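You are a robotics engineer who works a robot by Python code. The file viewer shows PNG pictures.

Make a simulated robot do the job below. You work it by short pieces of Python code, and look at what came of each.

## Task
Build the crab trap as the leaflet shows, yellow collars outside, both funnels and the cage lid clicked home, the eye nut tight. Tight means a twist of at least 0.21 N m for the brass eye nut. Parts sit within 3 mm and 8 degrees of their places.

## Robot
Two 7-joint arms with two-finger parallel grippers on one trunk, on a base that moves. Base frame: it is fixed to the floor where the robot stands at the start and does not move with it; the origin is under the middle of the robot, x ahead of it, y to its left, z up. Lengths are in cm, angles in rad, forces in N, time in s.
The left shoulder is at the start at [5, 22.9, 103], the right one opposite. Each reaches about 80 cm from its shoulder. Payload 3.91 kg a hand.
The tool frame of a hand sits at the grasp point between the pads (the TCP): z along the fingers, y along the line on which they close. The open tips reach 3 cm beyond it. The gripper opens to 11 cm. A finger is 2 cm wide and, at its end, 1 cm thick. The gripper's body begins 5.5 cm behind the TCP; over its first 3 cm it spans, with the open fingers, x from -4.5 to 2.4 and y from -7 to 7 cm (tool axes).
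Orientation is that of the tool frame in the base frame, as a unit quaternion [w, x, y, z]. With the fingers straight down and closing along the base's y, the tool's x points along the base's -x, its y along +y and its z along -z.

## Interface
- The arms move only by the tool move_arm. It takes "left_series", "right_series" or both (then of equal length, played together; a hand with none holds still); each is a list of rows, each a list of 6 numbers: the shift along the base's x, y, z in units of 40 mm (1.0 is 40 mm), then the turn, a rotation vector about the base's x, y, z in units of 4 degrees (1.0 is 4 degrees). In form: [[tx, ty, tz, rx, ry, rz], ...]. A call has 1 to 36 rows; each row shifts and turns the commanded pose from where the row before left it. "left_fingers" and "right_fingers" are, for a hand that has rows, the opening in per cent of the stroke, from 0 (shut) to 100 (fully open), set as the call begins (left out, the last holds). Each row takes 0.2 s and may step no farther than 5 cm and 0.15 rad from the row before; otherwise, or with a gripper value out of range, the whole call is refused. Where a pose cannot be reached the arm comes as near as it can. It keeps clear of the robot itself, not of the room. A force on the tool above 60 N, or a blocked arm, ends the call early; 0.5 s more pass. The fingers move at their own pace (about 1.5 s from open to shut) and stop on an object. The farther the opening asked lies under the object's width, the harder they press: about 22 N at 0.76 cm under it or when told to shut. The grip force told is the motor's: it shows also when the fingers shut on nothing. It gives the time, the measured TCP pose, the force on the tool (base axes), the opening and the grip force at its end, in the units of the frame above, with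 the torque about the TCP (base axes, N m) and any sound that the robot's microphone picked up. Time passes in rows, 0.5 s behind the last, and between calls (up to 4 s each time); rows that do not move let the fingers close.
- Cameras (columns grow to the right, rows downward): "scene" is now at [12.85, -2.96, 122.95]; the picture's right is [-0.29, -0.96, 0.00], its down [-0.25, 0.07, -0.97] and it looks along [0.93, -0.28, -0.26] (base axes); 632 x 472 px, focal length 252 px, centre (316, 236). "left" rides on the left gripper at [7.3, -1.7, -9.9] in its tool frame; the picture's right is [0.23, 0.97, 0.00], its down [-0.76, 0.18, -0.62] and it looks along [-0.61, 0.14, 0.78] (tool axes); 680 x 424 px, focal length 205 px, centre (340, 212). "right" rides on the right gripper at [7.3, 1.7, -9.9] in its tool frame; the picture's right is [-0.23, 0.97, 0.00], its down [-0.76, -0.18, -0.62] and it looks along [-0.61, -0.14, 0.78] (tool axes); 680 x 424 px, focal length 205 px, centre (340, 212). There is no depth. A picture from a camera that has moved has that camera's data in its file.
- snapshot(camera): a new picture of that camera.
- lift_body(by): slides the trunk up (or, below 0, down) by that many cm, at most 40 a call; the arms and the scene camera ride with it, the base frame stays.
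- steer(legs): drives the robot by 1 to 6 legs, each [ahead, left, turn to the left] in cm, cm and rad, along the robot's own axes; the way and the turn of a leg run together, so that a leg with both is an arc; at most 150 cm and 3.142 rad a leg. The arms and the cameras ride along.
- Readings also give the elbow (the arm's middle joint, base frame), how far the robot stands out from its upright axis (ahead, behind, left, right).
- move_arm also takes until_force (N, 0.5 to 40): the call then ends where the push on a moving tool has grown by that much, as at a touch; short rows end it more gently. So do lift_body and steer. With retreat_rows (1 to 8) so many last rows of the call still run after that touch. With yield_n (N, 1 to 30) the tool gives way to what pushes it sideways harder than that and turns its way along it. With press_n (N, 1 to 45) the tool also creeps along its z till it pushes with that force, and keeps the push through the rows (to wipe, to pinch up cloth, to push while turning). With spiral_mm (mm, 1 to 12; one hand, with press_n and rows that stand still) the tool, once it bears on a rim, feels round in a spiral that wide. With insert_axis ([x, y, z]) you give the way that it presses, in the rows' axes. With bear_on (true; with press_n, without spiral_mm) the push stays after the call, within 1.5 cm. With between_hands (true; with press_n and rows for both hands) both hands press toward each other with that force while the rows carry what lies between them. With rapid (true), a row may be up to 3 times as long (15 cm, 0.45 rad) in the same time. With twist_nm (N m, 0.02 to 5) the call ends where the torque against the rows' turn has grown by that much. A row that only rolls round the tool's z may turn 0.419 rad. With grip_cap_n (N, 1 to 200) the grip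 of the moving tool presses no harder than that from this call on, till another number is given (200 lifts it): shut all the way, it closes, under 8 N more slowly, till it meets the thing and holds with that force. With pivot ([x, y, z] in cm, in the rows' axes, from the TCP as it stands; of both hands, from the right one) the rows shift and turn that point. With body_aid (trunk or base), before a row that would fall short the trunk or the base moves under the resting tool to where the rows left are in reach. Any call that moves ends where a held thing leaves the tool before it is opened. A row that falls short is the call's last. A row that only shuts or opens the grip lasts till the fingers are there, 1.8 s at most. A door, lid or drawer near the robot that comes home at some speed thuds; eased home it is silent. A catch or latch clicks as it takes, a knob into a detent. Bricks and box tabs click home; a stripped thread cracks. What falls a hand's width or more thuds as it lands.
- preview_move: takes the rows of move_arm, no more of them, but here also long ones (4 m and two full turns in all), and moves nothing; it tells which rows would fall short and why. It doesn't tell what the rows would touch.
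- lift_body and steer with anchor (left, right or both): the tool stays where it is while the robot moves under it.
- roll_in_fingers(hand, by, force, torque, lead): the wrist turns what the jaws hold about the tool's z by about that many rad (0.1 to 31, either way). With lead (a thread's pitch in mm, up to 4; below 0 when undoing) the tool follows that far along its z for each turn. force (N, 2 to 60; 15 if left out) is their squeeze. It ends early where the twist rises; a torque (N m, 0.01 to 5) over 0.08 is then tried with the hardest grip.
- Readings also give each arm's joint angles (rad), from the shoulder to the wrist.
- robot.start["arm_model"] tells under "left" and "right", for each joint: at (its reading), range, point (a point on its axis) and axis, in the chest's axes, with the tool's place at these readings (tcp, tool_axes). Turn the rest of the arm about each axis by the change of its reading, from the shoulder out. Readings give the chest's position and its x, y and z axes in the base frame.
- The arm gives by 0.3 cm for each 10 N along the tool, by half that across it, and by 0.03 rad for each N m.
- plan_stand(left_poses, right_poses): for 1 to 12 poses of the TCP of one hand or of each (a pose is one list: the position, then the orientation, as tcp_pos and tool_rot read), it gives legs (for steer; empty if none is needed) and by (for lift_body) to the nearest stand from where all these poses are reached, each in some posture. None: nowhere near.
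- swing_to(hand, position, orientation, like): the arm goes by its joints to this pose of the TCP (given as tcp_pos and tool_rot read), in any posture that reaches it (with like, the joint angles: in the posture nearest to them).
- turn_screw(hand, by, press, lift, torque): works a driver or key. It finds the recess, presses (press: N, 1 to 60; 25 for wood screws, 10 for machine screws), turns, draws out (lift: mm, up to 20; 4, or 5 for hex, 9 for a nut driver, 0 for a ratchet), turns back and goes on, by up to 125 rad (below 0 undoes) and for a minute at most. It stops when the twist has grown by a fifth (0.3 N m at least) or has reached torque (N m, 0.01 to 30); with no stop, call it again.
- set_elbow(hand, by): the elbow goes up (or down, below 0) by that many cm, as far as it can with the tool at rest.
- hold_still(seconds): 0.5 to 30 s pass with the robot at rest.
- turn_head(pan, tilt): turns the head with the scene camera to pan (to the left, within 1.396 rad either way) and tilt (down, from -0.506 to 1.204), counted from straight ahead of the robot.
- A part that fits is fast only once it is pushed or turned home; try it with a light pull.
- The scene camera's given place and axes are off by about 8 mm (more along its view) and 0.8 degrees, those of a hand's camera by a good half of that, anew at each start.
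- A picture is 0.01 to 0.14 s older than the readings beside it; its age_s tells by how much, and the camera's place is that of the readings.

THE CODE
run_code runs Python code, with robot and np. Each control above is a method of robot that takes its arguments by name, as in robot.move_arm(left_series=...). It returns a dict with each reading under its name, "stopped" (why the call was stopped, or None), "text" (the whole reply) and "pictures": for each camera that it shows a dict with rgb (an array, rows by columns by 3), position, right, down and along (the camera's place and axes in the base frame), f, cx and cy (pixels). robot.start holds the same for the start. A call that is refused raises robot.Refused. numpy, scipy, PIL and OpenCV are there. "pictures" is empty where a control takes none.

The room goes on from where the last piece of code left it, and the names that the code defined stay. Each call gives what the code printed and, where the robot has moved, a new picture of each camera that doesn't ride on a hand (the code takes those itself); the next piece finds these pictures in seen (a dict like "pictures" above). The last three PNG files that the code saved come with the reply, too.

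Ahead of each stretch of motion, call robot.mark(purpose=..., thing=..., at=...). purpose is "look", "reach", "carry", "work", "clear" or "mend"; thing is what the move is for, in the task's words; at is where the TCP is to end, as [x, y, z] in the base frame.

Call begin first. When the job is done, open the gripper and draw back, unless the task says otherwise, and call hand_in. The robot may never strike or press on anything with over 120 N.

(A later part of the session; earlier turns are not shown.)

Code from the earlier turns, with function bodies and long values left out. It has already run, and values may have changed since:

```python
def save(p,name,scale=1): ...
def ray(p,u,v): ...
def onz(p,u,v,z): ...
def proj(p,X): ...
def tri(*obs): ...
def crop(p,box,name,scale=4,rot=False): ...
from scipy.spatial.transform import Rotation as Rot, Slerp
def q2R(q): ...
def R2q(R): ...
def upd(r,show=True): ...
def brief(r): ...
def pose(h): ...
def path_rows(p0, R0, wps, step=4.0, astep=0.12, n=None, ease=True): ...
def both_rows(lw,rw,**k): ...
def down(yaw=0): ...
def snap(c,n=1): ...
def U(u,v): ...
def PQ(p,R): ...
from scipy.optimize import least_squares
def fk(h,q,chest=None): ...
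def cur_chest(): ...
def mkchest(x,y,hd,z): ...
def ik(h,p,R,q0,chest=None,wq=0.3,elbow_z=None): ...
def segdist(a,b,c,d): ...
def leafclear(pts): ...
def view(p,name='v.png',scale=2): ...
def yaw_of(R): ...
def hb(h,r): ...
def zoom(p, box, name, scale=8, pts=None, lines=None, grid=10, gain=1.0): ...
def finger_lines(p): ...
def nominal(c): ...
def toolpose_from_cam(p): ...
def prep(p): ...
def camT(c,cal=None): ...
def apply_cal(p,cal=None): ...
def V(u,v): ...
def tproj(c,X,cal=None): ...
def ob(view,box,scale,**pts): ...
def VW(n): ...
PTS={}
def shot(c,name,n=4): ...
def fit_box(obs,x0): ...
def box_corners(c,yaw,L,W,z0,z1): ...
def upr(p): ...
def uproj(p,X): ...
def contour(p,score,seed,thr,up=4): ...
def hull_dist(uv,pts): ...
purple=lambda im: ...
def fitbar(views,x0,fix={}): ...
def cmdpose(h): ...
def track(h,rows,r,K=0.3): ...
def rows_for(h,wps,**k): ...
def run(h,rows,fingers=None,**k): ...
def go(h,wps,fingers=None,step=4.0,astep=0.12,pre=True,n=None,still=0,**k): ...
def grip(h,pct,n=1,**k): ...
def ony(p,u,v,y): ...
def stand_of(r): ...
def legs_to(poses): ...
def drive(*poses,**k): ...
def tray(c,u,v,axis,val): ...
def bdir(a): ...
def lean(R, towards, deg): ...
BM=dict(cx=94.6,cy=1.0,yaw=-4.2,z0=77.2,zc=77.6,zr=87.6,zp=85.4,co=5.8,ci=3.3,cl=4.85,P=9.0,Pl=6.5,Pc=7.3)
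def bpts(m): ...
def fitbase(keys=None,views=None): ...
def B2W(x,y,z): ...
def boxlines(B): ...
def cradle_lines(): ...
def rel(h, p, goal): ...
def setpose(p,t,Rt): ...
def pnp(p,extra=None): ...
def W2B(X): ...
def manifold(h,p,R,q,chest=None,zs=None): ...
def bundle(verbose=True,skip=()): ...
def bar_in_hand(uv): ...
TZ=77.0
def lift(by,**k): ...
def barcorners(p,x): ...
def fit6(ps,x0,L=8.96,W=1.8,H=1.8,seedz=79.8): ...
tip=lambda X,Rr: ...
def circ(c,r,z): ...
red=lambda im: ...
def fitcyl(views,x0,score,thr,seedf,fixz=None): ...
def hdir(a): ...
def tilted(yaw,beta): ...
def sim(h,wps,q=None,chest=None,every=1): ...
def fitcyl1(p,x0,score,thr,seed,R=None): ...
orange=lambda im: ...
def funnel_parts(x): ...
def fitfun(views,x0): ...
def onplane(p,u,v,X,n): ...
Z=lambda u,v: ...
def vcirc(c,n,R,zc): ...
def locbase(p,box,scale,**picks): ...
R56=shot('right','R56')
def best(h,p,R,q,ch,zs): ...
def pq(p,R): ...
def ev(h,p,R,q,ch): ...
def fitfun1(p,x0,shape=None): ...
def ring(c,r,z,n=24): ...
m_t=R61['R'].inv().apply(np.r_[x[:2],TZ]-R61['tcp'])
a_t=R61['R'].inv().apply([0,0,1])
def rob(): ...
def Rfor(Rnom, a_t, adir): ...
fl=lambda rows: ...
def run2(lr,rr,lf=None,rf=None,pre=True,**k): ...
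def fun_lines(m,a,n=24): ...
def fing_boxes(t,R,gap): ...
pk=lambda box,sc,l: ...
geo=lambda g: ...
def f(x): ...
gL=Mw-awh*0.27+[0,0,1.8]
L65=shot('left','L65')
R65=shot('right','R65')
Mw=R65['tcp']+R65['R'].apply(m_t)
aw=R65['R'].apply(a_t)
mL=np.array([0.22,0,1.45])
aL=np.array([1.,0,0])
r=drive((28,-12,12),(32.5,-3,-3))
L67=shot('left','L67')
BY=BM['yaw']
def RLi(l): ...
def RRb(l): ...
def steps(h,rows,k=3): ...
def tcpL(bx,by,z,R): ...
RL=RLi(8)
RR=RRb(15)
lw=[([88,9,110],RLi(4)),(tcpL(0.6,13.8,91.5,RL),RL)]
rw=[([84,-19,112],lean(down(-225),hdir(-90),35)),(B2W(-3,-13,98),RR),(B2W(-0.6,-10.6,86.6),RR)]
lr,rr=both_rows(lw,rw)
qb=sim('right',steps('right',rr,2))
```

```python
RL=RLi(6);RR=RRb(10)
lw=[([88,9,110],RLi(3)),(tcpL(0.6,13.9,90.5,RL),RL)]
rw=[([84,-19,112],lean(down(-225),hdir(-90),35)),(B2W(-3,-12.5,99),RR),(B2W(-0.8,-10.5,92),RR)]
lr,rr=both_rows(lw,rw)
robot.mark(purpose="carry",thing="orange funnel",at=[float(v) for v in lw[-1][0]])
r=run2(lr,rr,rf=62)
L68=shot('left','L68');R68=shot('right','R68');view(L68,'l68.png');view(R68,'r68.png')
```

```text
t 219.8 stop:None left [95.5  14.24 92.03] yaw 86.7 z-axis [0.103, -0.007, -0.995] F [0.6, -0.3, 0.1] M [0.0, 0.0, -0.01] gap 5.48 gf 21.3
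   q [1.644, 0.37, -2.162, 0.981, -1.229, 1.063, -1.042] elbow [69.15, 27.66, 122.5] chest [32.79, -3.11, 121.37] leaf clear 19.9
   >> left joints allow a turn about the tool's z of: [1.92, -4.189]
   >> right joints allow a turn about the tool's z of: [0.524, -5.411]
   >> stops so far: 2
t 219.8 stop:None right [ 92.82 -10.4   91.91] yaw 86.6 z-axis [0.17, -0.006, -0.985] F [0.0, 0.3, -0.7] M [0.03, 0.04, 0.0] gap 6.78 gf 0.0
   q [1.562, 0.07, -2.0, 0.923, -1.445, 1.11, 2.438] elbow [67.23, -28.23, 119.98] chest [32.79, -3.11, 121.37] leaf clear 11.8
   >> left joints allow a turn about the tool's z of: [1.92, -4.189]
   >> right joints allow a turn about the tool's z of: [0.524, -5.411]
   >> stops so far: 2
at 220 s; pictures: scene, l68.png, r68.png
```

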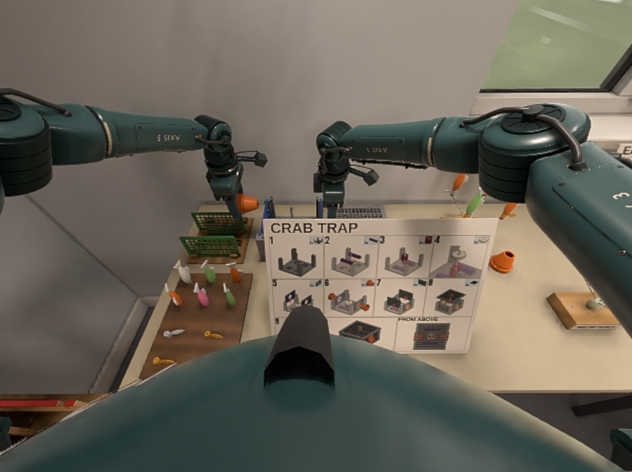

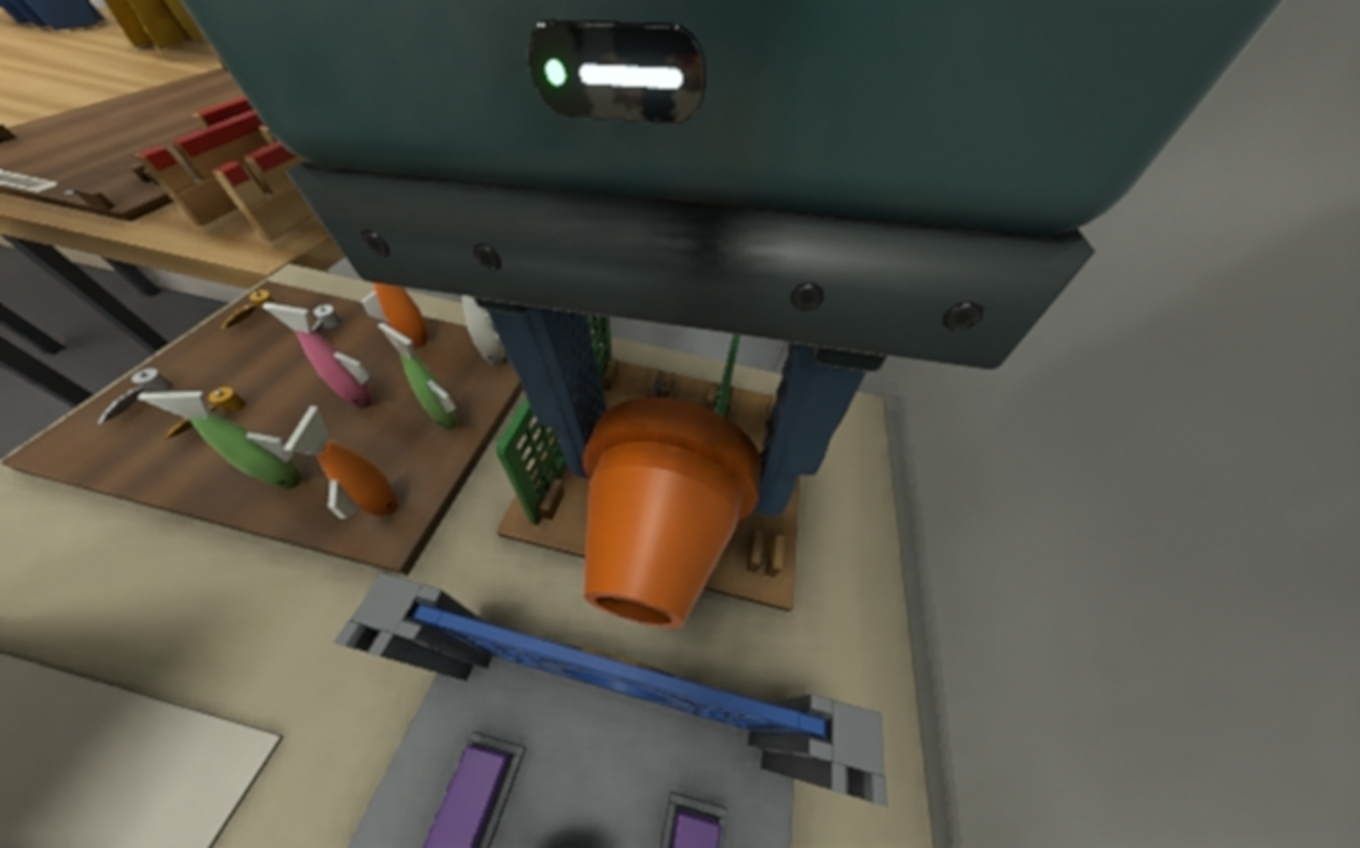

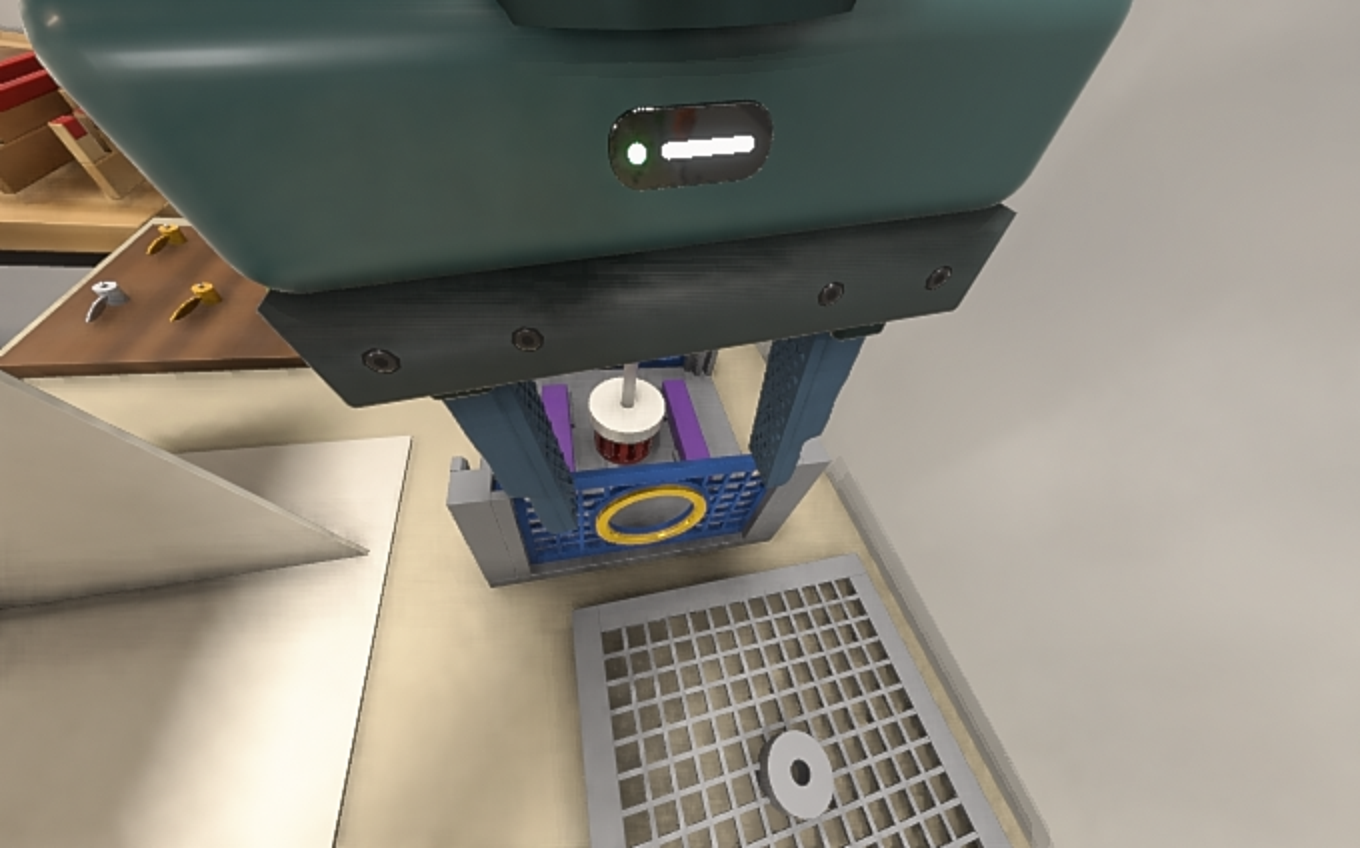

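```python
def baselines():
    o=[];P_,Pl,zp=BM['P'],BM['Pl'],BM['zp']
    for sx in(1,-1):
        for sy in(1,-1):
            o.append([B2W(sx*a,sy*b,zp) for a,b in[(Pl,P_),(P_,P_),(P_,Pl)]])
    t=np.linspace(0,2*np.pi,33)
    for sy in(1,-1):
        o.append([B2W(-7.15,sy*8.2,86.36),B2W(7.15,sy*8.2,86.36),B2W(7.15,sy*7.8,86.36),B2W(-7.15,sy*7.8,86.36),B2W(-7.15,sy*8.2,86.36)])
        for r_ in(2.38,3.2): o.append([B2W(r_*np.cos(a),sy*8.45,82.16+r_*np.sin(a)) for a in t])
    return o
zoom(L68,(160,260,460,424),'z.png',4.5,lines=baselines(),gain=1.4)
zoom(L68,(160,260,460,424),'z1.png',4.5,gain=1.6)
zoom(R68,(210,170,430,310),'z2.png',6,lines=baselines())
```

```text
at 220 s; pictures: z.png, z1.png, z2.png
```

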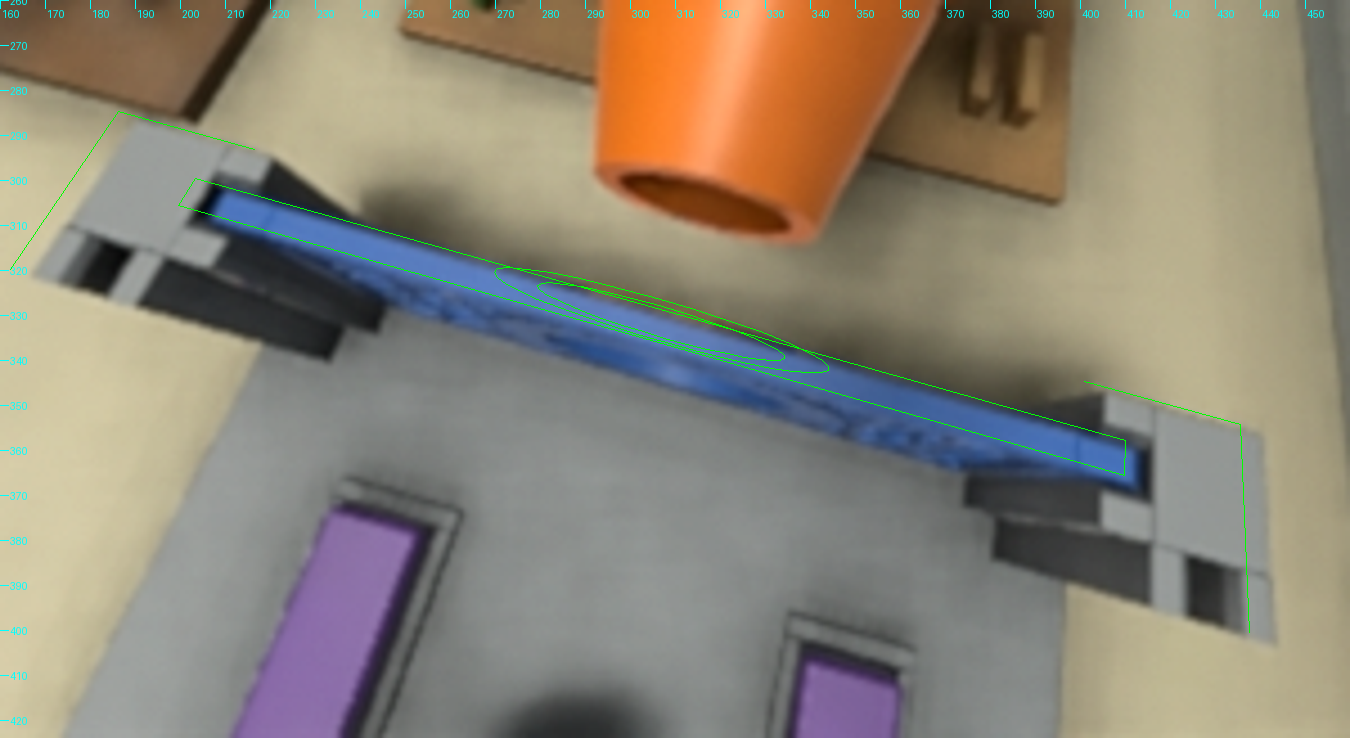

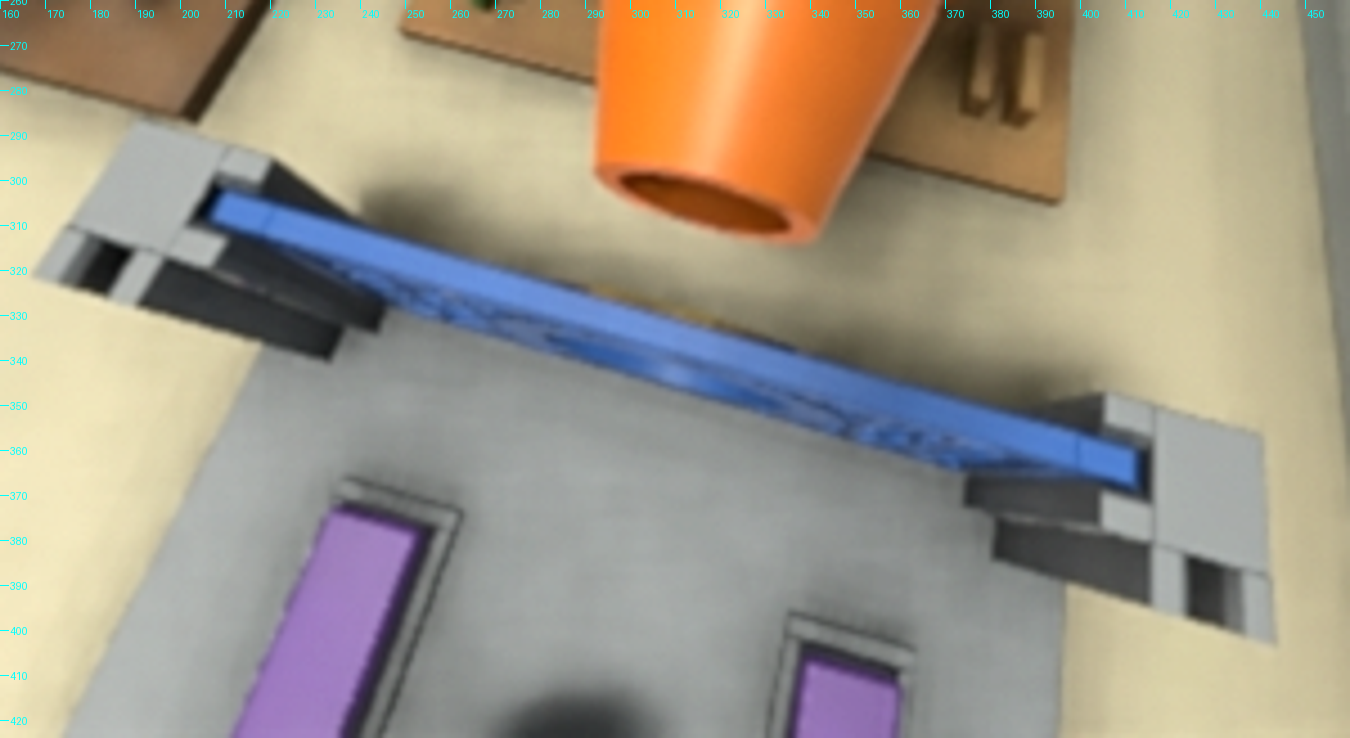

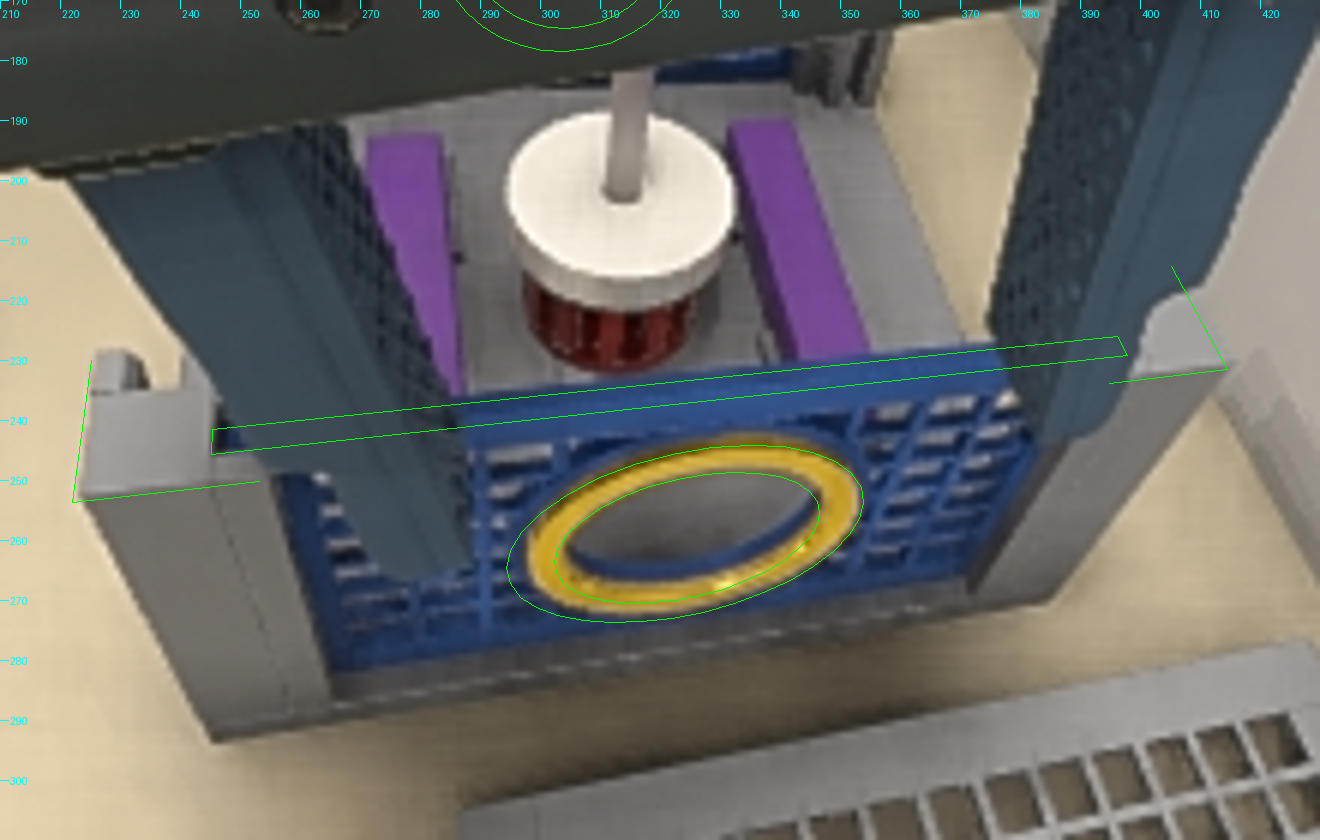

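```python
def locb(p,box,scale,extra={},**picks):
    # pose of the tool in base coordinates (x,y rel. to the base centre, z world), from one picture
    B0=dict(BM);B0.update(cx=0,cy=0,yaw=0);B=bpts(B0);B.update(extra)
    ks=list(picks);uv=np.array([[box[0]+picks[k][0]/scale,box[1]+picks[k][1]/scale] for k in ks]);X=np.array([B[k] for k in ks],float)
    t,Rt=toolpose_from_cam(p);Rz=Rot.from_euler('z',-BM['yaw'],degrees=True)
    tb=Rz.apply(t-[BM['cx'],BM['cy'],0]);Rb_=Rz*Rt
    def f(x):
        return np.r_[((tproj(p['cam'],(Rot.from_rotvec(x[3:])*Rb_).inv().apply(X-tb-x[:3]))-uv)/0.6).ravel(),x[2]/0.2,x[3:5]/0.004,x[5]/0.05,x[:2]/2]
    s=least_squares(f,np.zeros(6),loss='soft_l1',f_scale=2);x=s.x
    p['tb'],p['Rb']=tb+x[:3],Rot.from_rotvec(x[3:])*Rb_
    setpose(p,B2W(*p['tb']),Rz.inv()*p['Rb'])
    print('tool in base',p['tb'],'shift',x[:3],'turn',np.degrees(x[3:]),{k:(s.fun[2*i:2*i+2]*0.6).round(1).tolist() for i,k in enumerate(ks)})
locb(L68,(160,260),4.5,pFLo=(137,120),pFLa=(31,275),pFLb=(272,160),pBLo=(1262,435),pBLa=(1277,645),pBLb=(1103,391),cFL2=(343,477),cFL1=(463,512),cBL2=(789,610),cBL1=(916,651))
EX=dict(fFR=(-8.78,-8.78,TZ),fBR=(8.78,-8.78,TZ),fFL=(-8.78,8.78,TZ),fBL=(8.78,8.78,TZ))
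locb(R68,(210,170),6,extra=EX,pFRo=(80,497),pBRo=(1229,366),fFR=(213,742),fBR=(1050,601),pFRa=(95,353))
print([W2B(onz(L68,*V(160+u/4.5,260+v/4.5),86.36)) for u,v in[(222,190),(209,218),(1137,452),(1138,487)]])
yellow=lambda im:(im[...,0]+im[...,1]-2*im[...,2])/(im.sum(-1)+30)
c=contour(R68,yellow,(300,263),0.2)[::3]
t_=np.linspace(0,2*np.pi,60)
def f(x): return hull_dist(uproj(R68,np.array([B2W(x[0]+x[2]*np.cos(a),yy,x[1]+x[2]*np.sin(a)) for a in t_ for yy in(-8.2,-8.4)])),c)
s=least_squares(f,[0,82.16,3.1],loss='cauchy',f_scale=0.4);print('collar',s.x,np.median(abs(s.fun)))
print('mouth',L68['tb']+L68['Rb'].apply(mL),'axis',L68['Rb'].apply(aL))
```

```text
tool in base [ 0.22 14.16 92.05] shift [-0.32  0.07 -0.01] turn [-0.29  0.07  0.09] {'pFLo': [0.1, -0.2], 'pFLa': [0.1, 0.6], 'pFLb': [0.2, -0.6], 'pBLo': [-0.0, -0.0], 'pBLa': [-0.8, -0.2], 'pBLb': [0.6, -0.0], 'cFL2': [-0.3, -0.1], 'cFL1': [-0.6, 0.1], 'cBL2': [0.4, 0.6], 'cBL1': [0.3, 0.0]}
tool in base [ -1.   -10.59  92.04] shift [-0.06 -0.09 -0.01] turn [-0.11  0.1   0.03] {'pFRo': [-0.1, -0.3], 'pBRo': [0.1, -0.3], 'fFR': [-0.3, 0.2], 'fBR': [-0.3, 0.3], 'pFRa': [0.4, 0.2]}
[array([-7.01,  8.18, 86.36]), array([-6.96,  7.78, 86.36]), array([ 7.01,  8.16, 86.36]), array([ 7.03,  7.75, 86.36])]
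collar [ 0.12 81.96  3.  ] 0.14338489034673785
mouth [ 0.37 13.93 90.6 ] axis [ 0.01 -1.    0.01]
at 220 s; pictures: none, as the robot has not moved
```

```python
zoom(R56,(430,140,680,400),'z.png',4.5,lines=baselines()+[[B2W(r_*np.cos(a),7.78,82.16+r_*np.sin(a)) for a in t_] for r_ in(2.38,3.2)]+[[B2W(-6.5,7.78,77.96),B2W(6.5,7.78,77.96)]],gain=1.2)
zoom(R68,(270,215,390,295),'z2.png',10,lines=baselines())
```

```text
at 220 s; pictures: z.png, z2.png
```

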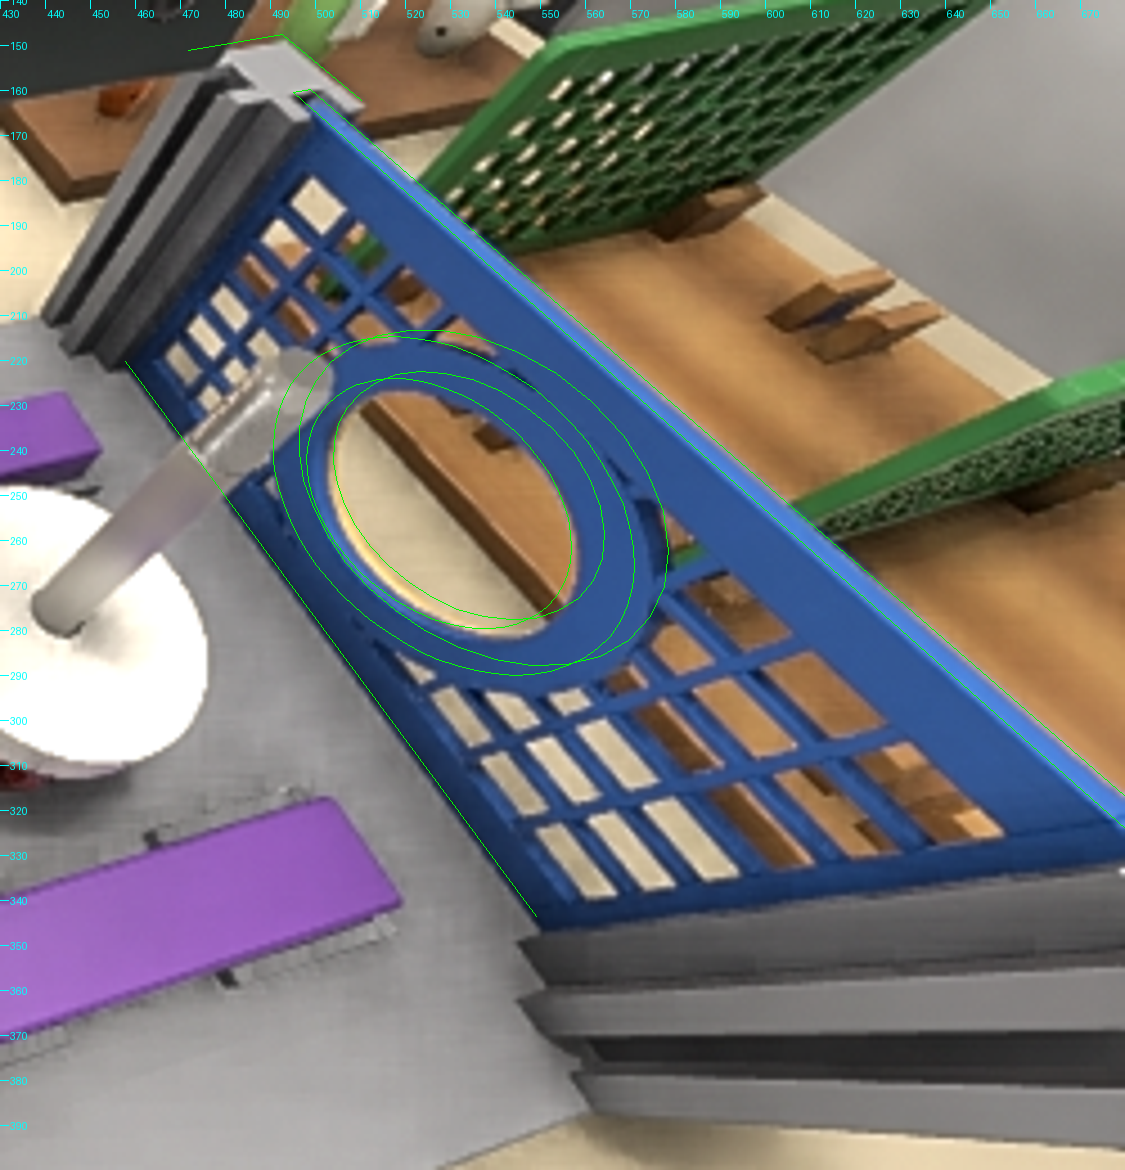

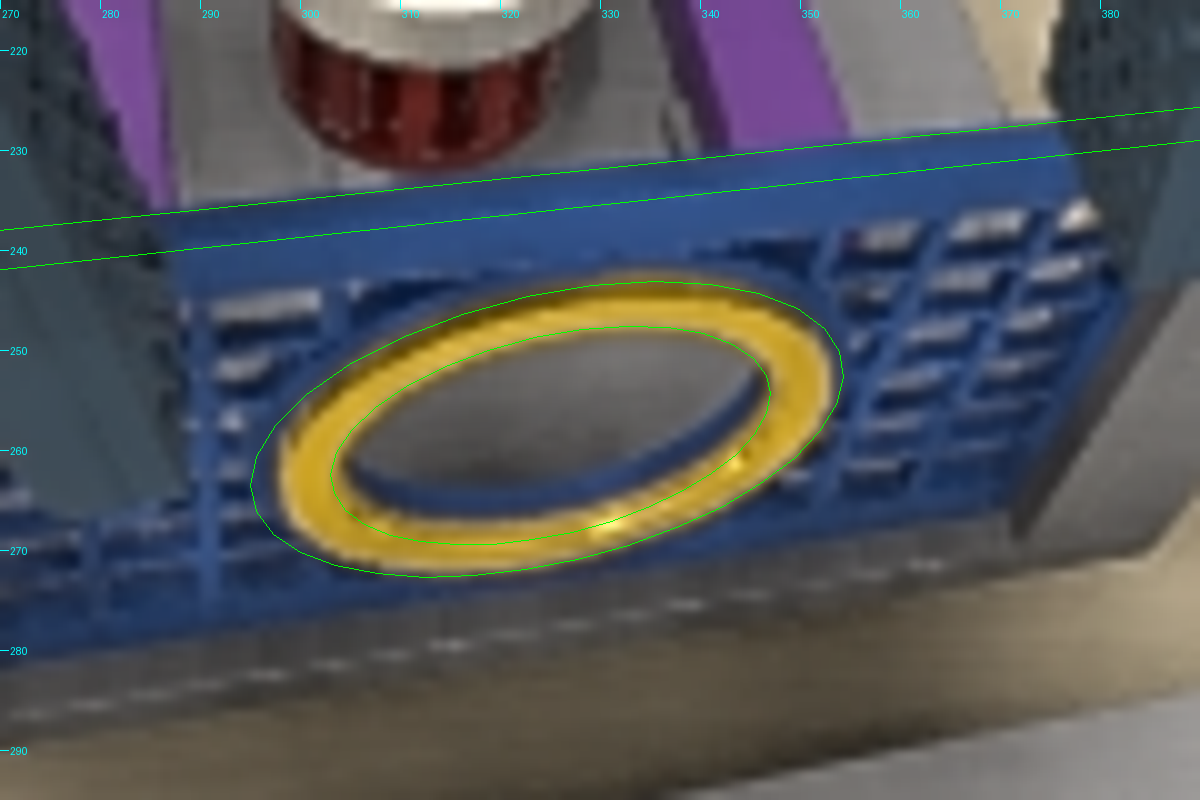

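```python
RZ=lambda:Rot.from_euler('z',BM['yaw'],degrees=True)
def relb(h,p,goal,pt=(0,0,0)):  # command that brings tool point pt to base coordinates 'goal'
    return cmdpose(h)[0]+RZ().apply(np.array(goal)-(p['tb']+p['Rb'].apply(pt)))
HZ=82.05
lw=[(relb('left',L68,(0.5,13.95,86),mL),None),(relb('left',L68,(0.5,13.9,82.7),mL),None),(relb('left',L68,(0.0,12.0,HZ),mL),None)]
rw=[(relb('right',R68,(-0.6,-10.0,88.5)),None),(relb('right',R68,(-0.4,-9.35,86.9)),None)]
lr,rr=both_rows(lw,rw,step=1.0)
robot.mark(purpose="carry",thing="orange funnel",at=[float(v) for v in lw[-1][0]])
r=run2(lr,rr,until_force=4)
L69=shot('left','L69');R69=shot('right','R69');view(L69,'l69.png');view(R69,'r69.png')
```

```text
t 224.3 stop:None left [95.01 12.16 83.38] yaw 86.8 z-axis [0.099, -0.008, -0.995] F [-0.3, 0.1, 0.1] M [0.0, 0.02, 0.04] gap 5.48 gf 21.9
   q [1.447, 0.26, -2.155, 0.798, -1.255, 0.963, -1.066] elbow [69.07, 23.86, 116.68] chest [32.79, -3.11, 121.37] leaf clear 15.2
   >> left joints allow a turn about the tool's z of: [1.92, -4.189]
   >> right joints allow a turn about the tool's z of: [0.698, -5.236]
   >> stops so far: 2
t 224.3 stop:None right [93.58 -9.25 86.74] yaw 86.6 z-axis [0.17, -0.006, -0.985] F [-0.6, 0.2, 0.1] M [0.01, 0.02, 0.0] gap 6.78 gf 0.1
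   q [1.433, -0.035, -2.007, 0.712, -1.456, 1.059, 2.36] elbow [67.13, -25.12, 116.43] chest [32.79, -3.11, 121.37] leaf clear 7.7
   >> left joints allow a turn about the tool's z of: [1.92, -4.189]
   >> right joints allow a turn about the tool's z of: [0.698, -5.236]
   >> stops so far: 2
at 224 s; pictures: scene, l69.png, r69.png
```

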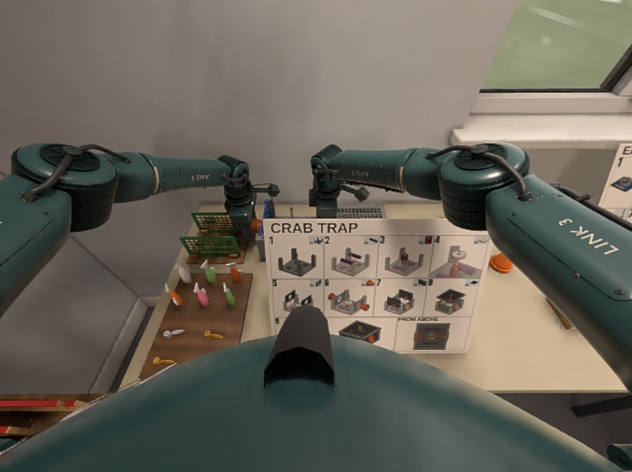

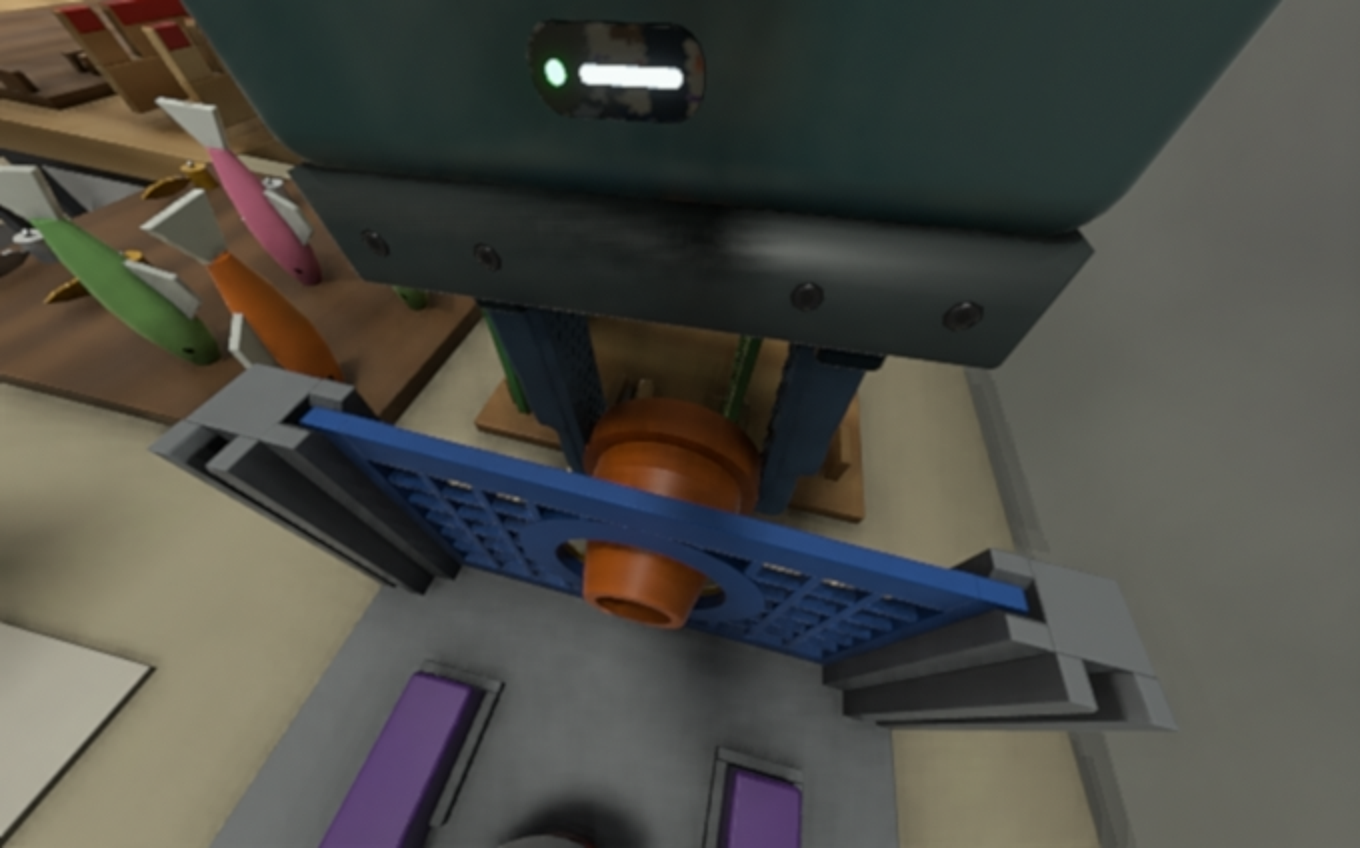

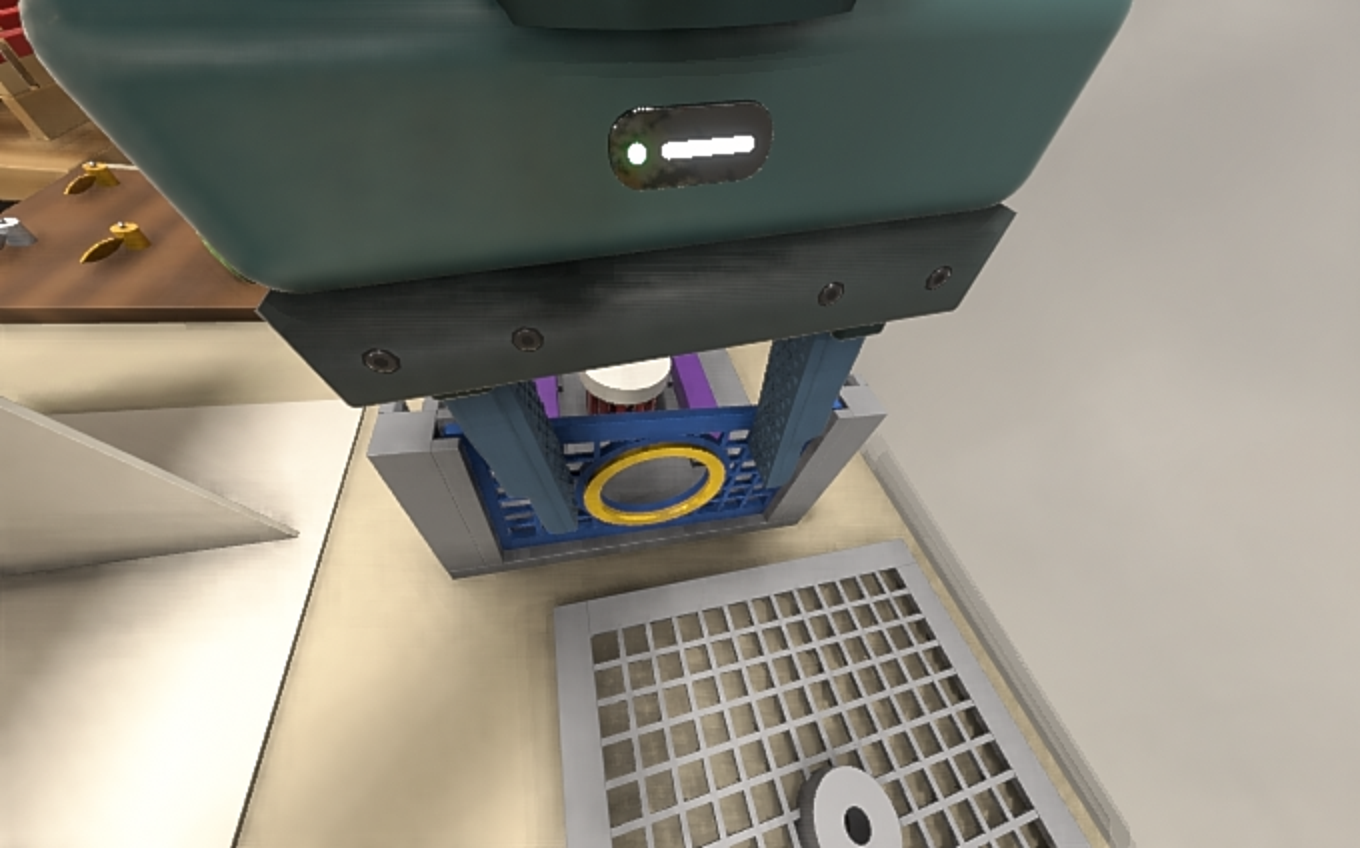

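```python
zoom(L69,(60,170,340,400),'z.png',4.5,gain=1.7)
zoom(L69,(320,220,600,420),'z1.png',4.5,gain=1.7)
zoom(R69,(170,170,460,300),'z2.png',4.5)
```

```text
at 224 s; pictures: z.png, z1.png, z2.png
```

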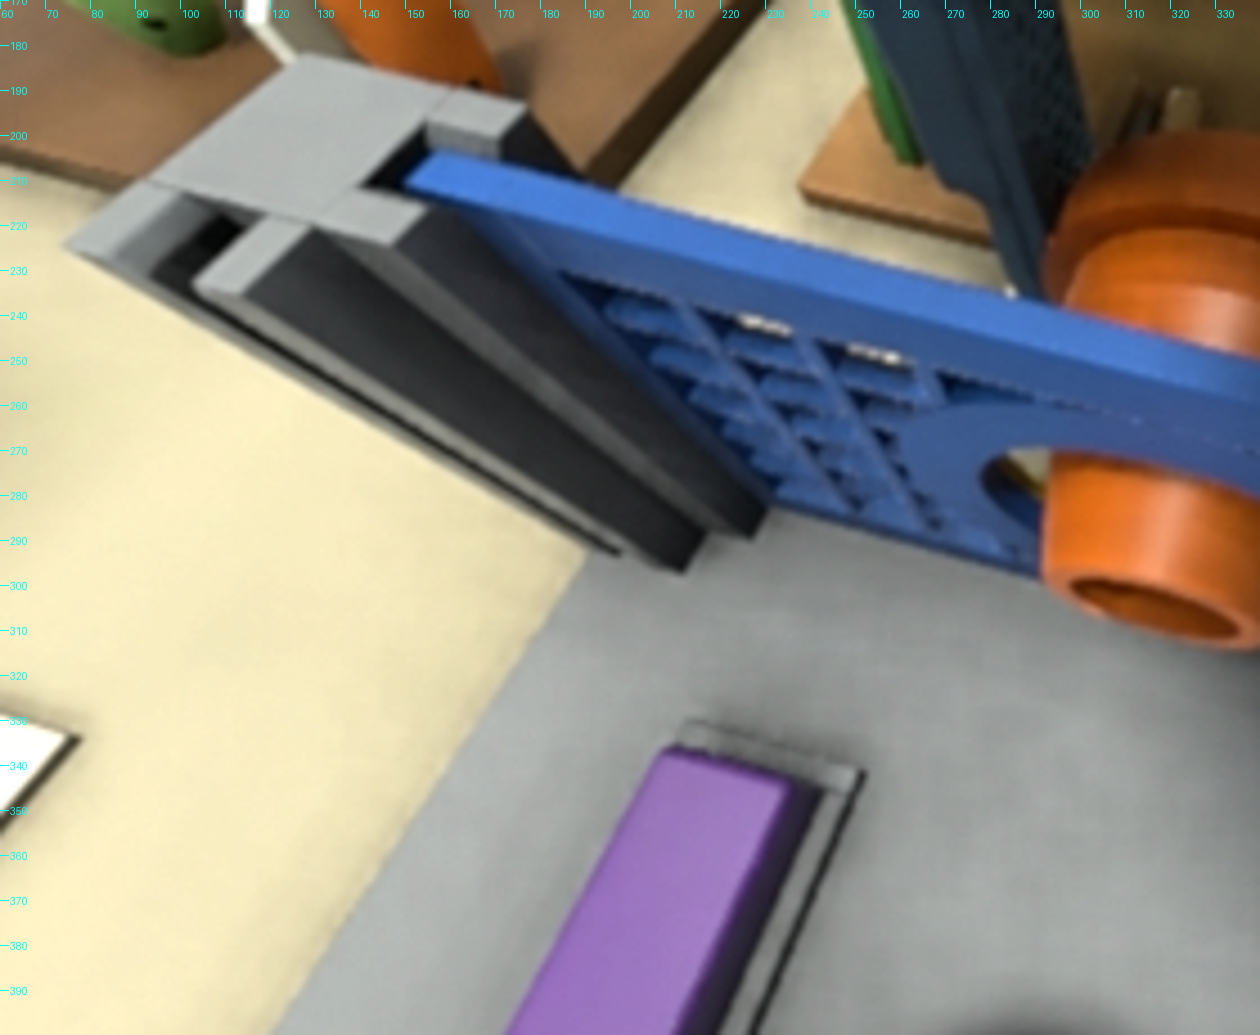

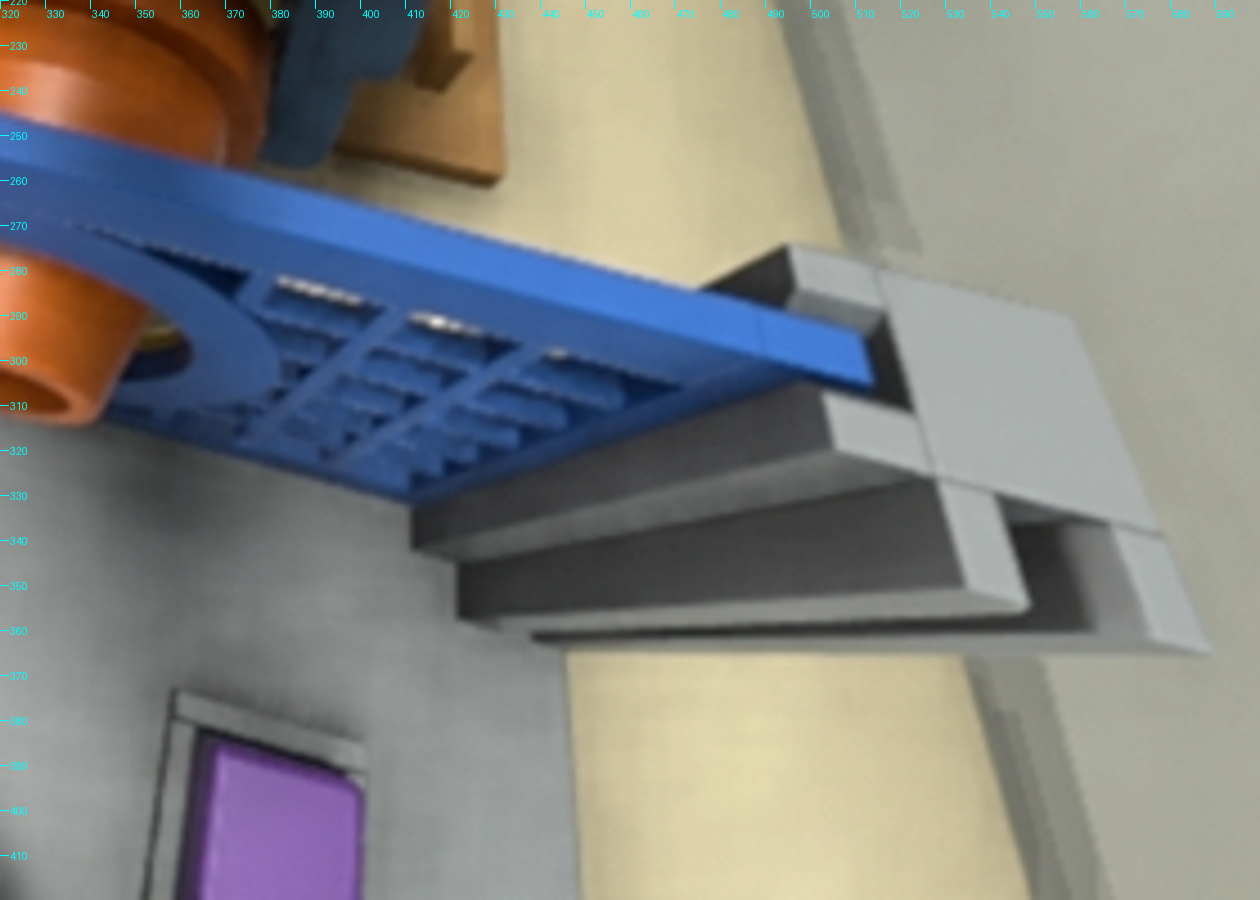

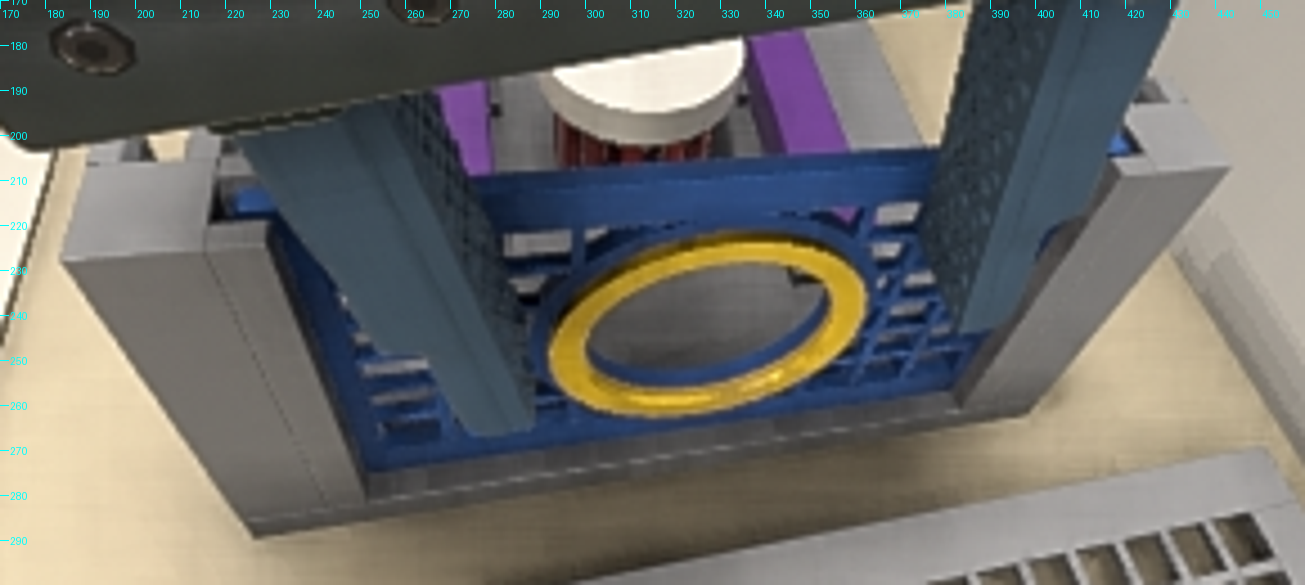

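```python
def px(box,sc,**k): return {n:(box[0]+u/sc,box[1]+v/sc) for n,(u,v) in k.items()}
pk_=dict(px((60,170),4.5,pFLo=(300,54),pFLa=(63,245),pFLb=(528,104),cFL2=(689,718),cFL1=(868,769)),**px((320,220),4.5,pBLo=(1073,314),pBLa=(1213,654),pBLb=(787,244),cBL2=(173,688),cBL1=(366,745)))
locb(L69,(0,0),1,**pk_)
locb(R69,(170,170),4.5,extra=EX,pFRo=(62,261),pBRo=(1231,166),fFR=(253,539),fBR=(1030,413),pFRb=(267,249),pBRb=(1120,177))
pe=[W2B(onz(L69,*V(*uv),86.36)) for uv in list(px((60,170),4.5,a=(435,151),b=(403,187)).values())+list(px((320,220),4.5,a=(862,333),b=(875,386)).values())];print(pe)
yin=(pe[1][1]+pe[3][1])/2
hp_=list(px((60,170),4.5,a=(980,480),b=(1003,453),c=(1050,447),d=(1150,461),e=(1000,512),f=(1040,538)).values())+list(px((320,220),4.5,a=(192,350),b=(170,320),c=(100,280),d=(170,376),e=(125,381)).values())
Hh=np.array([W2B(onplane(L69,*V(*uv),B2W(0,yin,82),bdir(90))) for uv in hp_])
def f(x): return np.hypot(Hh[:,0]-x[0],Hh[:,2]-x[1])-x[2]
s=least_squares(f,[0,82,2.38]);print('hole',s.x,s.fun.round(2))
print('mouth',L69['tb']+L69['Rb'].apply(mL),'axis',L69['Rb'].apply(aL))
c=contour(R69,yellow,(296,248),0.2)[::3]
def f(x): return hull_dist(uproj(R69,np.array([B2W(x[0]+x[2]*np.cos(a),yy,x[1]+x[2]*np.sin(a)) for a in t_ for yy in(-8.15,-8.38)])),c)
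s=least_squares(f,[0,82.16,3.1],loss='cauchy',f_scale=0.4);print('collar',s.x,np.median(abs(s.fun)))
```

```text
tool in base [-0.09 12.22 83.45] shift [-0.26 -0.24 -0.12] turn [-0.25  0.06  0.15] {'pFLo': [1.0, -0.7], 'pFLa': [-0.1, 0.1], 'pFLb': [-0.6, 0.6], 'cFL2': [-0.1, 0.0], 'cFL1': [-1.8, 0.0], 'pBLo': [0.0, 0.1], 'pBLa': [-0.4, -0.1], 'pBLb': [0.3, -0.2], 'cBL2': [0.9, 0.1], 'cBL1': [0.2, -0.0]}
tool in base [-0.39 -9.33 86.91] shift [-0.1   0.    0.16] turn [-0.1   0.05 -0.13] {'pFRo': [0.0, 0.4], 'pBRo': [0.0, 0.1], 'fFR': [0.2, 0.2], 'fBR': [-0.5, 0.5], 'pFRb': [-0.1, -0.7], 'pBRb': [0.2, -0.3]}
[array([-6.98,  8.16, 86.36]), array([-6.95,  7.75, 86.36]), array([ 7.02,  8.2 , 86.36]), array([ 7.01,  7.79, 86.36])]
hole [-0.01 82.08  2.36] [-0.06 -0.02  0.02  0.04  0.02  0.03  0.01  0.01 -0.04  0.   -0.02]
mouth [ 0.06 11.99 82.  ] axis [ 0.01 -1.    0.01]
collar [ 0.09 81.97  3.  ] 0.16813070722437828
at 224 s; pictures: none, as the robot has not moved
```

```python
inw=-bdir(90)
c0=RZ().apply([-0.05,0,0.05])
rows=[list((inw*0.3+c0)/4)+[0,0,0]]+[list(inw*0.35/4)+[0,0,0]]*3+[list(inw*0.15/4)+[0,0,0]]*4+[list(inw*0.1/4)+[0,0,0]]*13
robot.mark(purpose="work",thing="orange funnel",at=[float(v) for v in pose('left')[0]+inw*2.6])
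pL0=pose('left')[0].copy()
r=run('left',rows,None,until_force=16)
print(r['right_ft_force'],r['right_tcp_pos'],'travel',(pose('left')[0]-pL0)@inw)
L70=shot('left','L70');view(L70,'l70.png')
```

```text
t 228.8 stop:None left [94.75  9.63 83.65] yaw 86.9 z-axis [0.105, 0.006, -0.994] F [0.3, 12.4, 3.6] M [0.1, -0.06, -0.05] gap 5.48 gf 21.6
   q [1.45, 0.204, -2.157, 0.787, -1.272, 0.979, -1.011] elbow [69.59, 22.3, 116.61] chest [32.77, -3.09, 121.43] leaf clear 13.3
   >> left joints allow a turn about the tool's z of: [1.92, -4.014]
   >> heard: snap
   >> stops so far: 2
[-1.2, -3.4, -1.1] [93.54, -9.36, 86.84] travel 2.541070489713712
at 229 s; pictures: scene, l70.png
```

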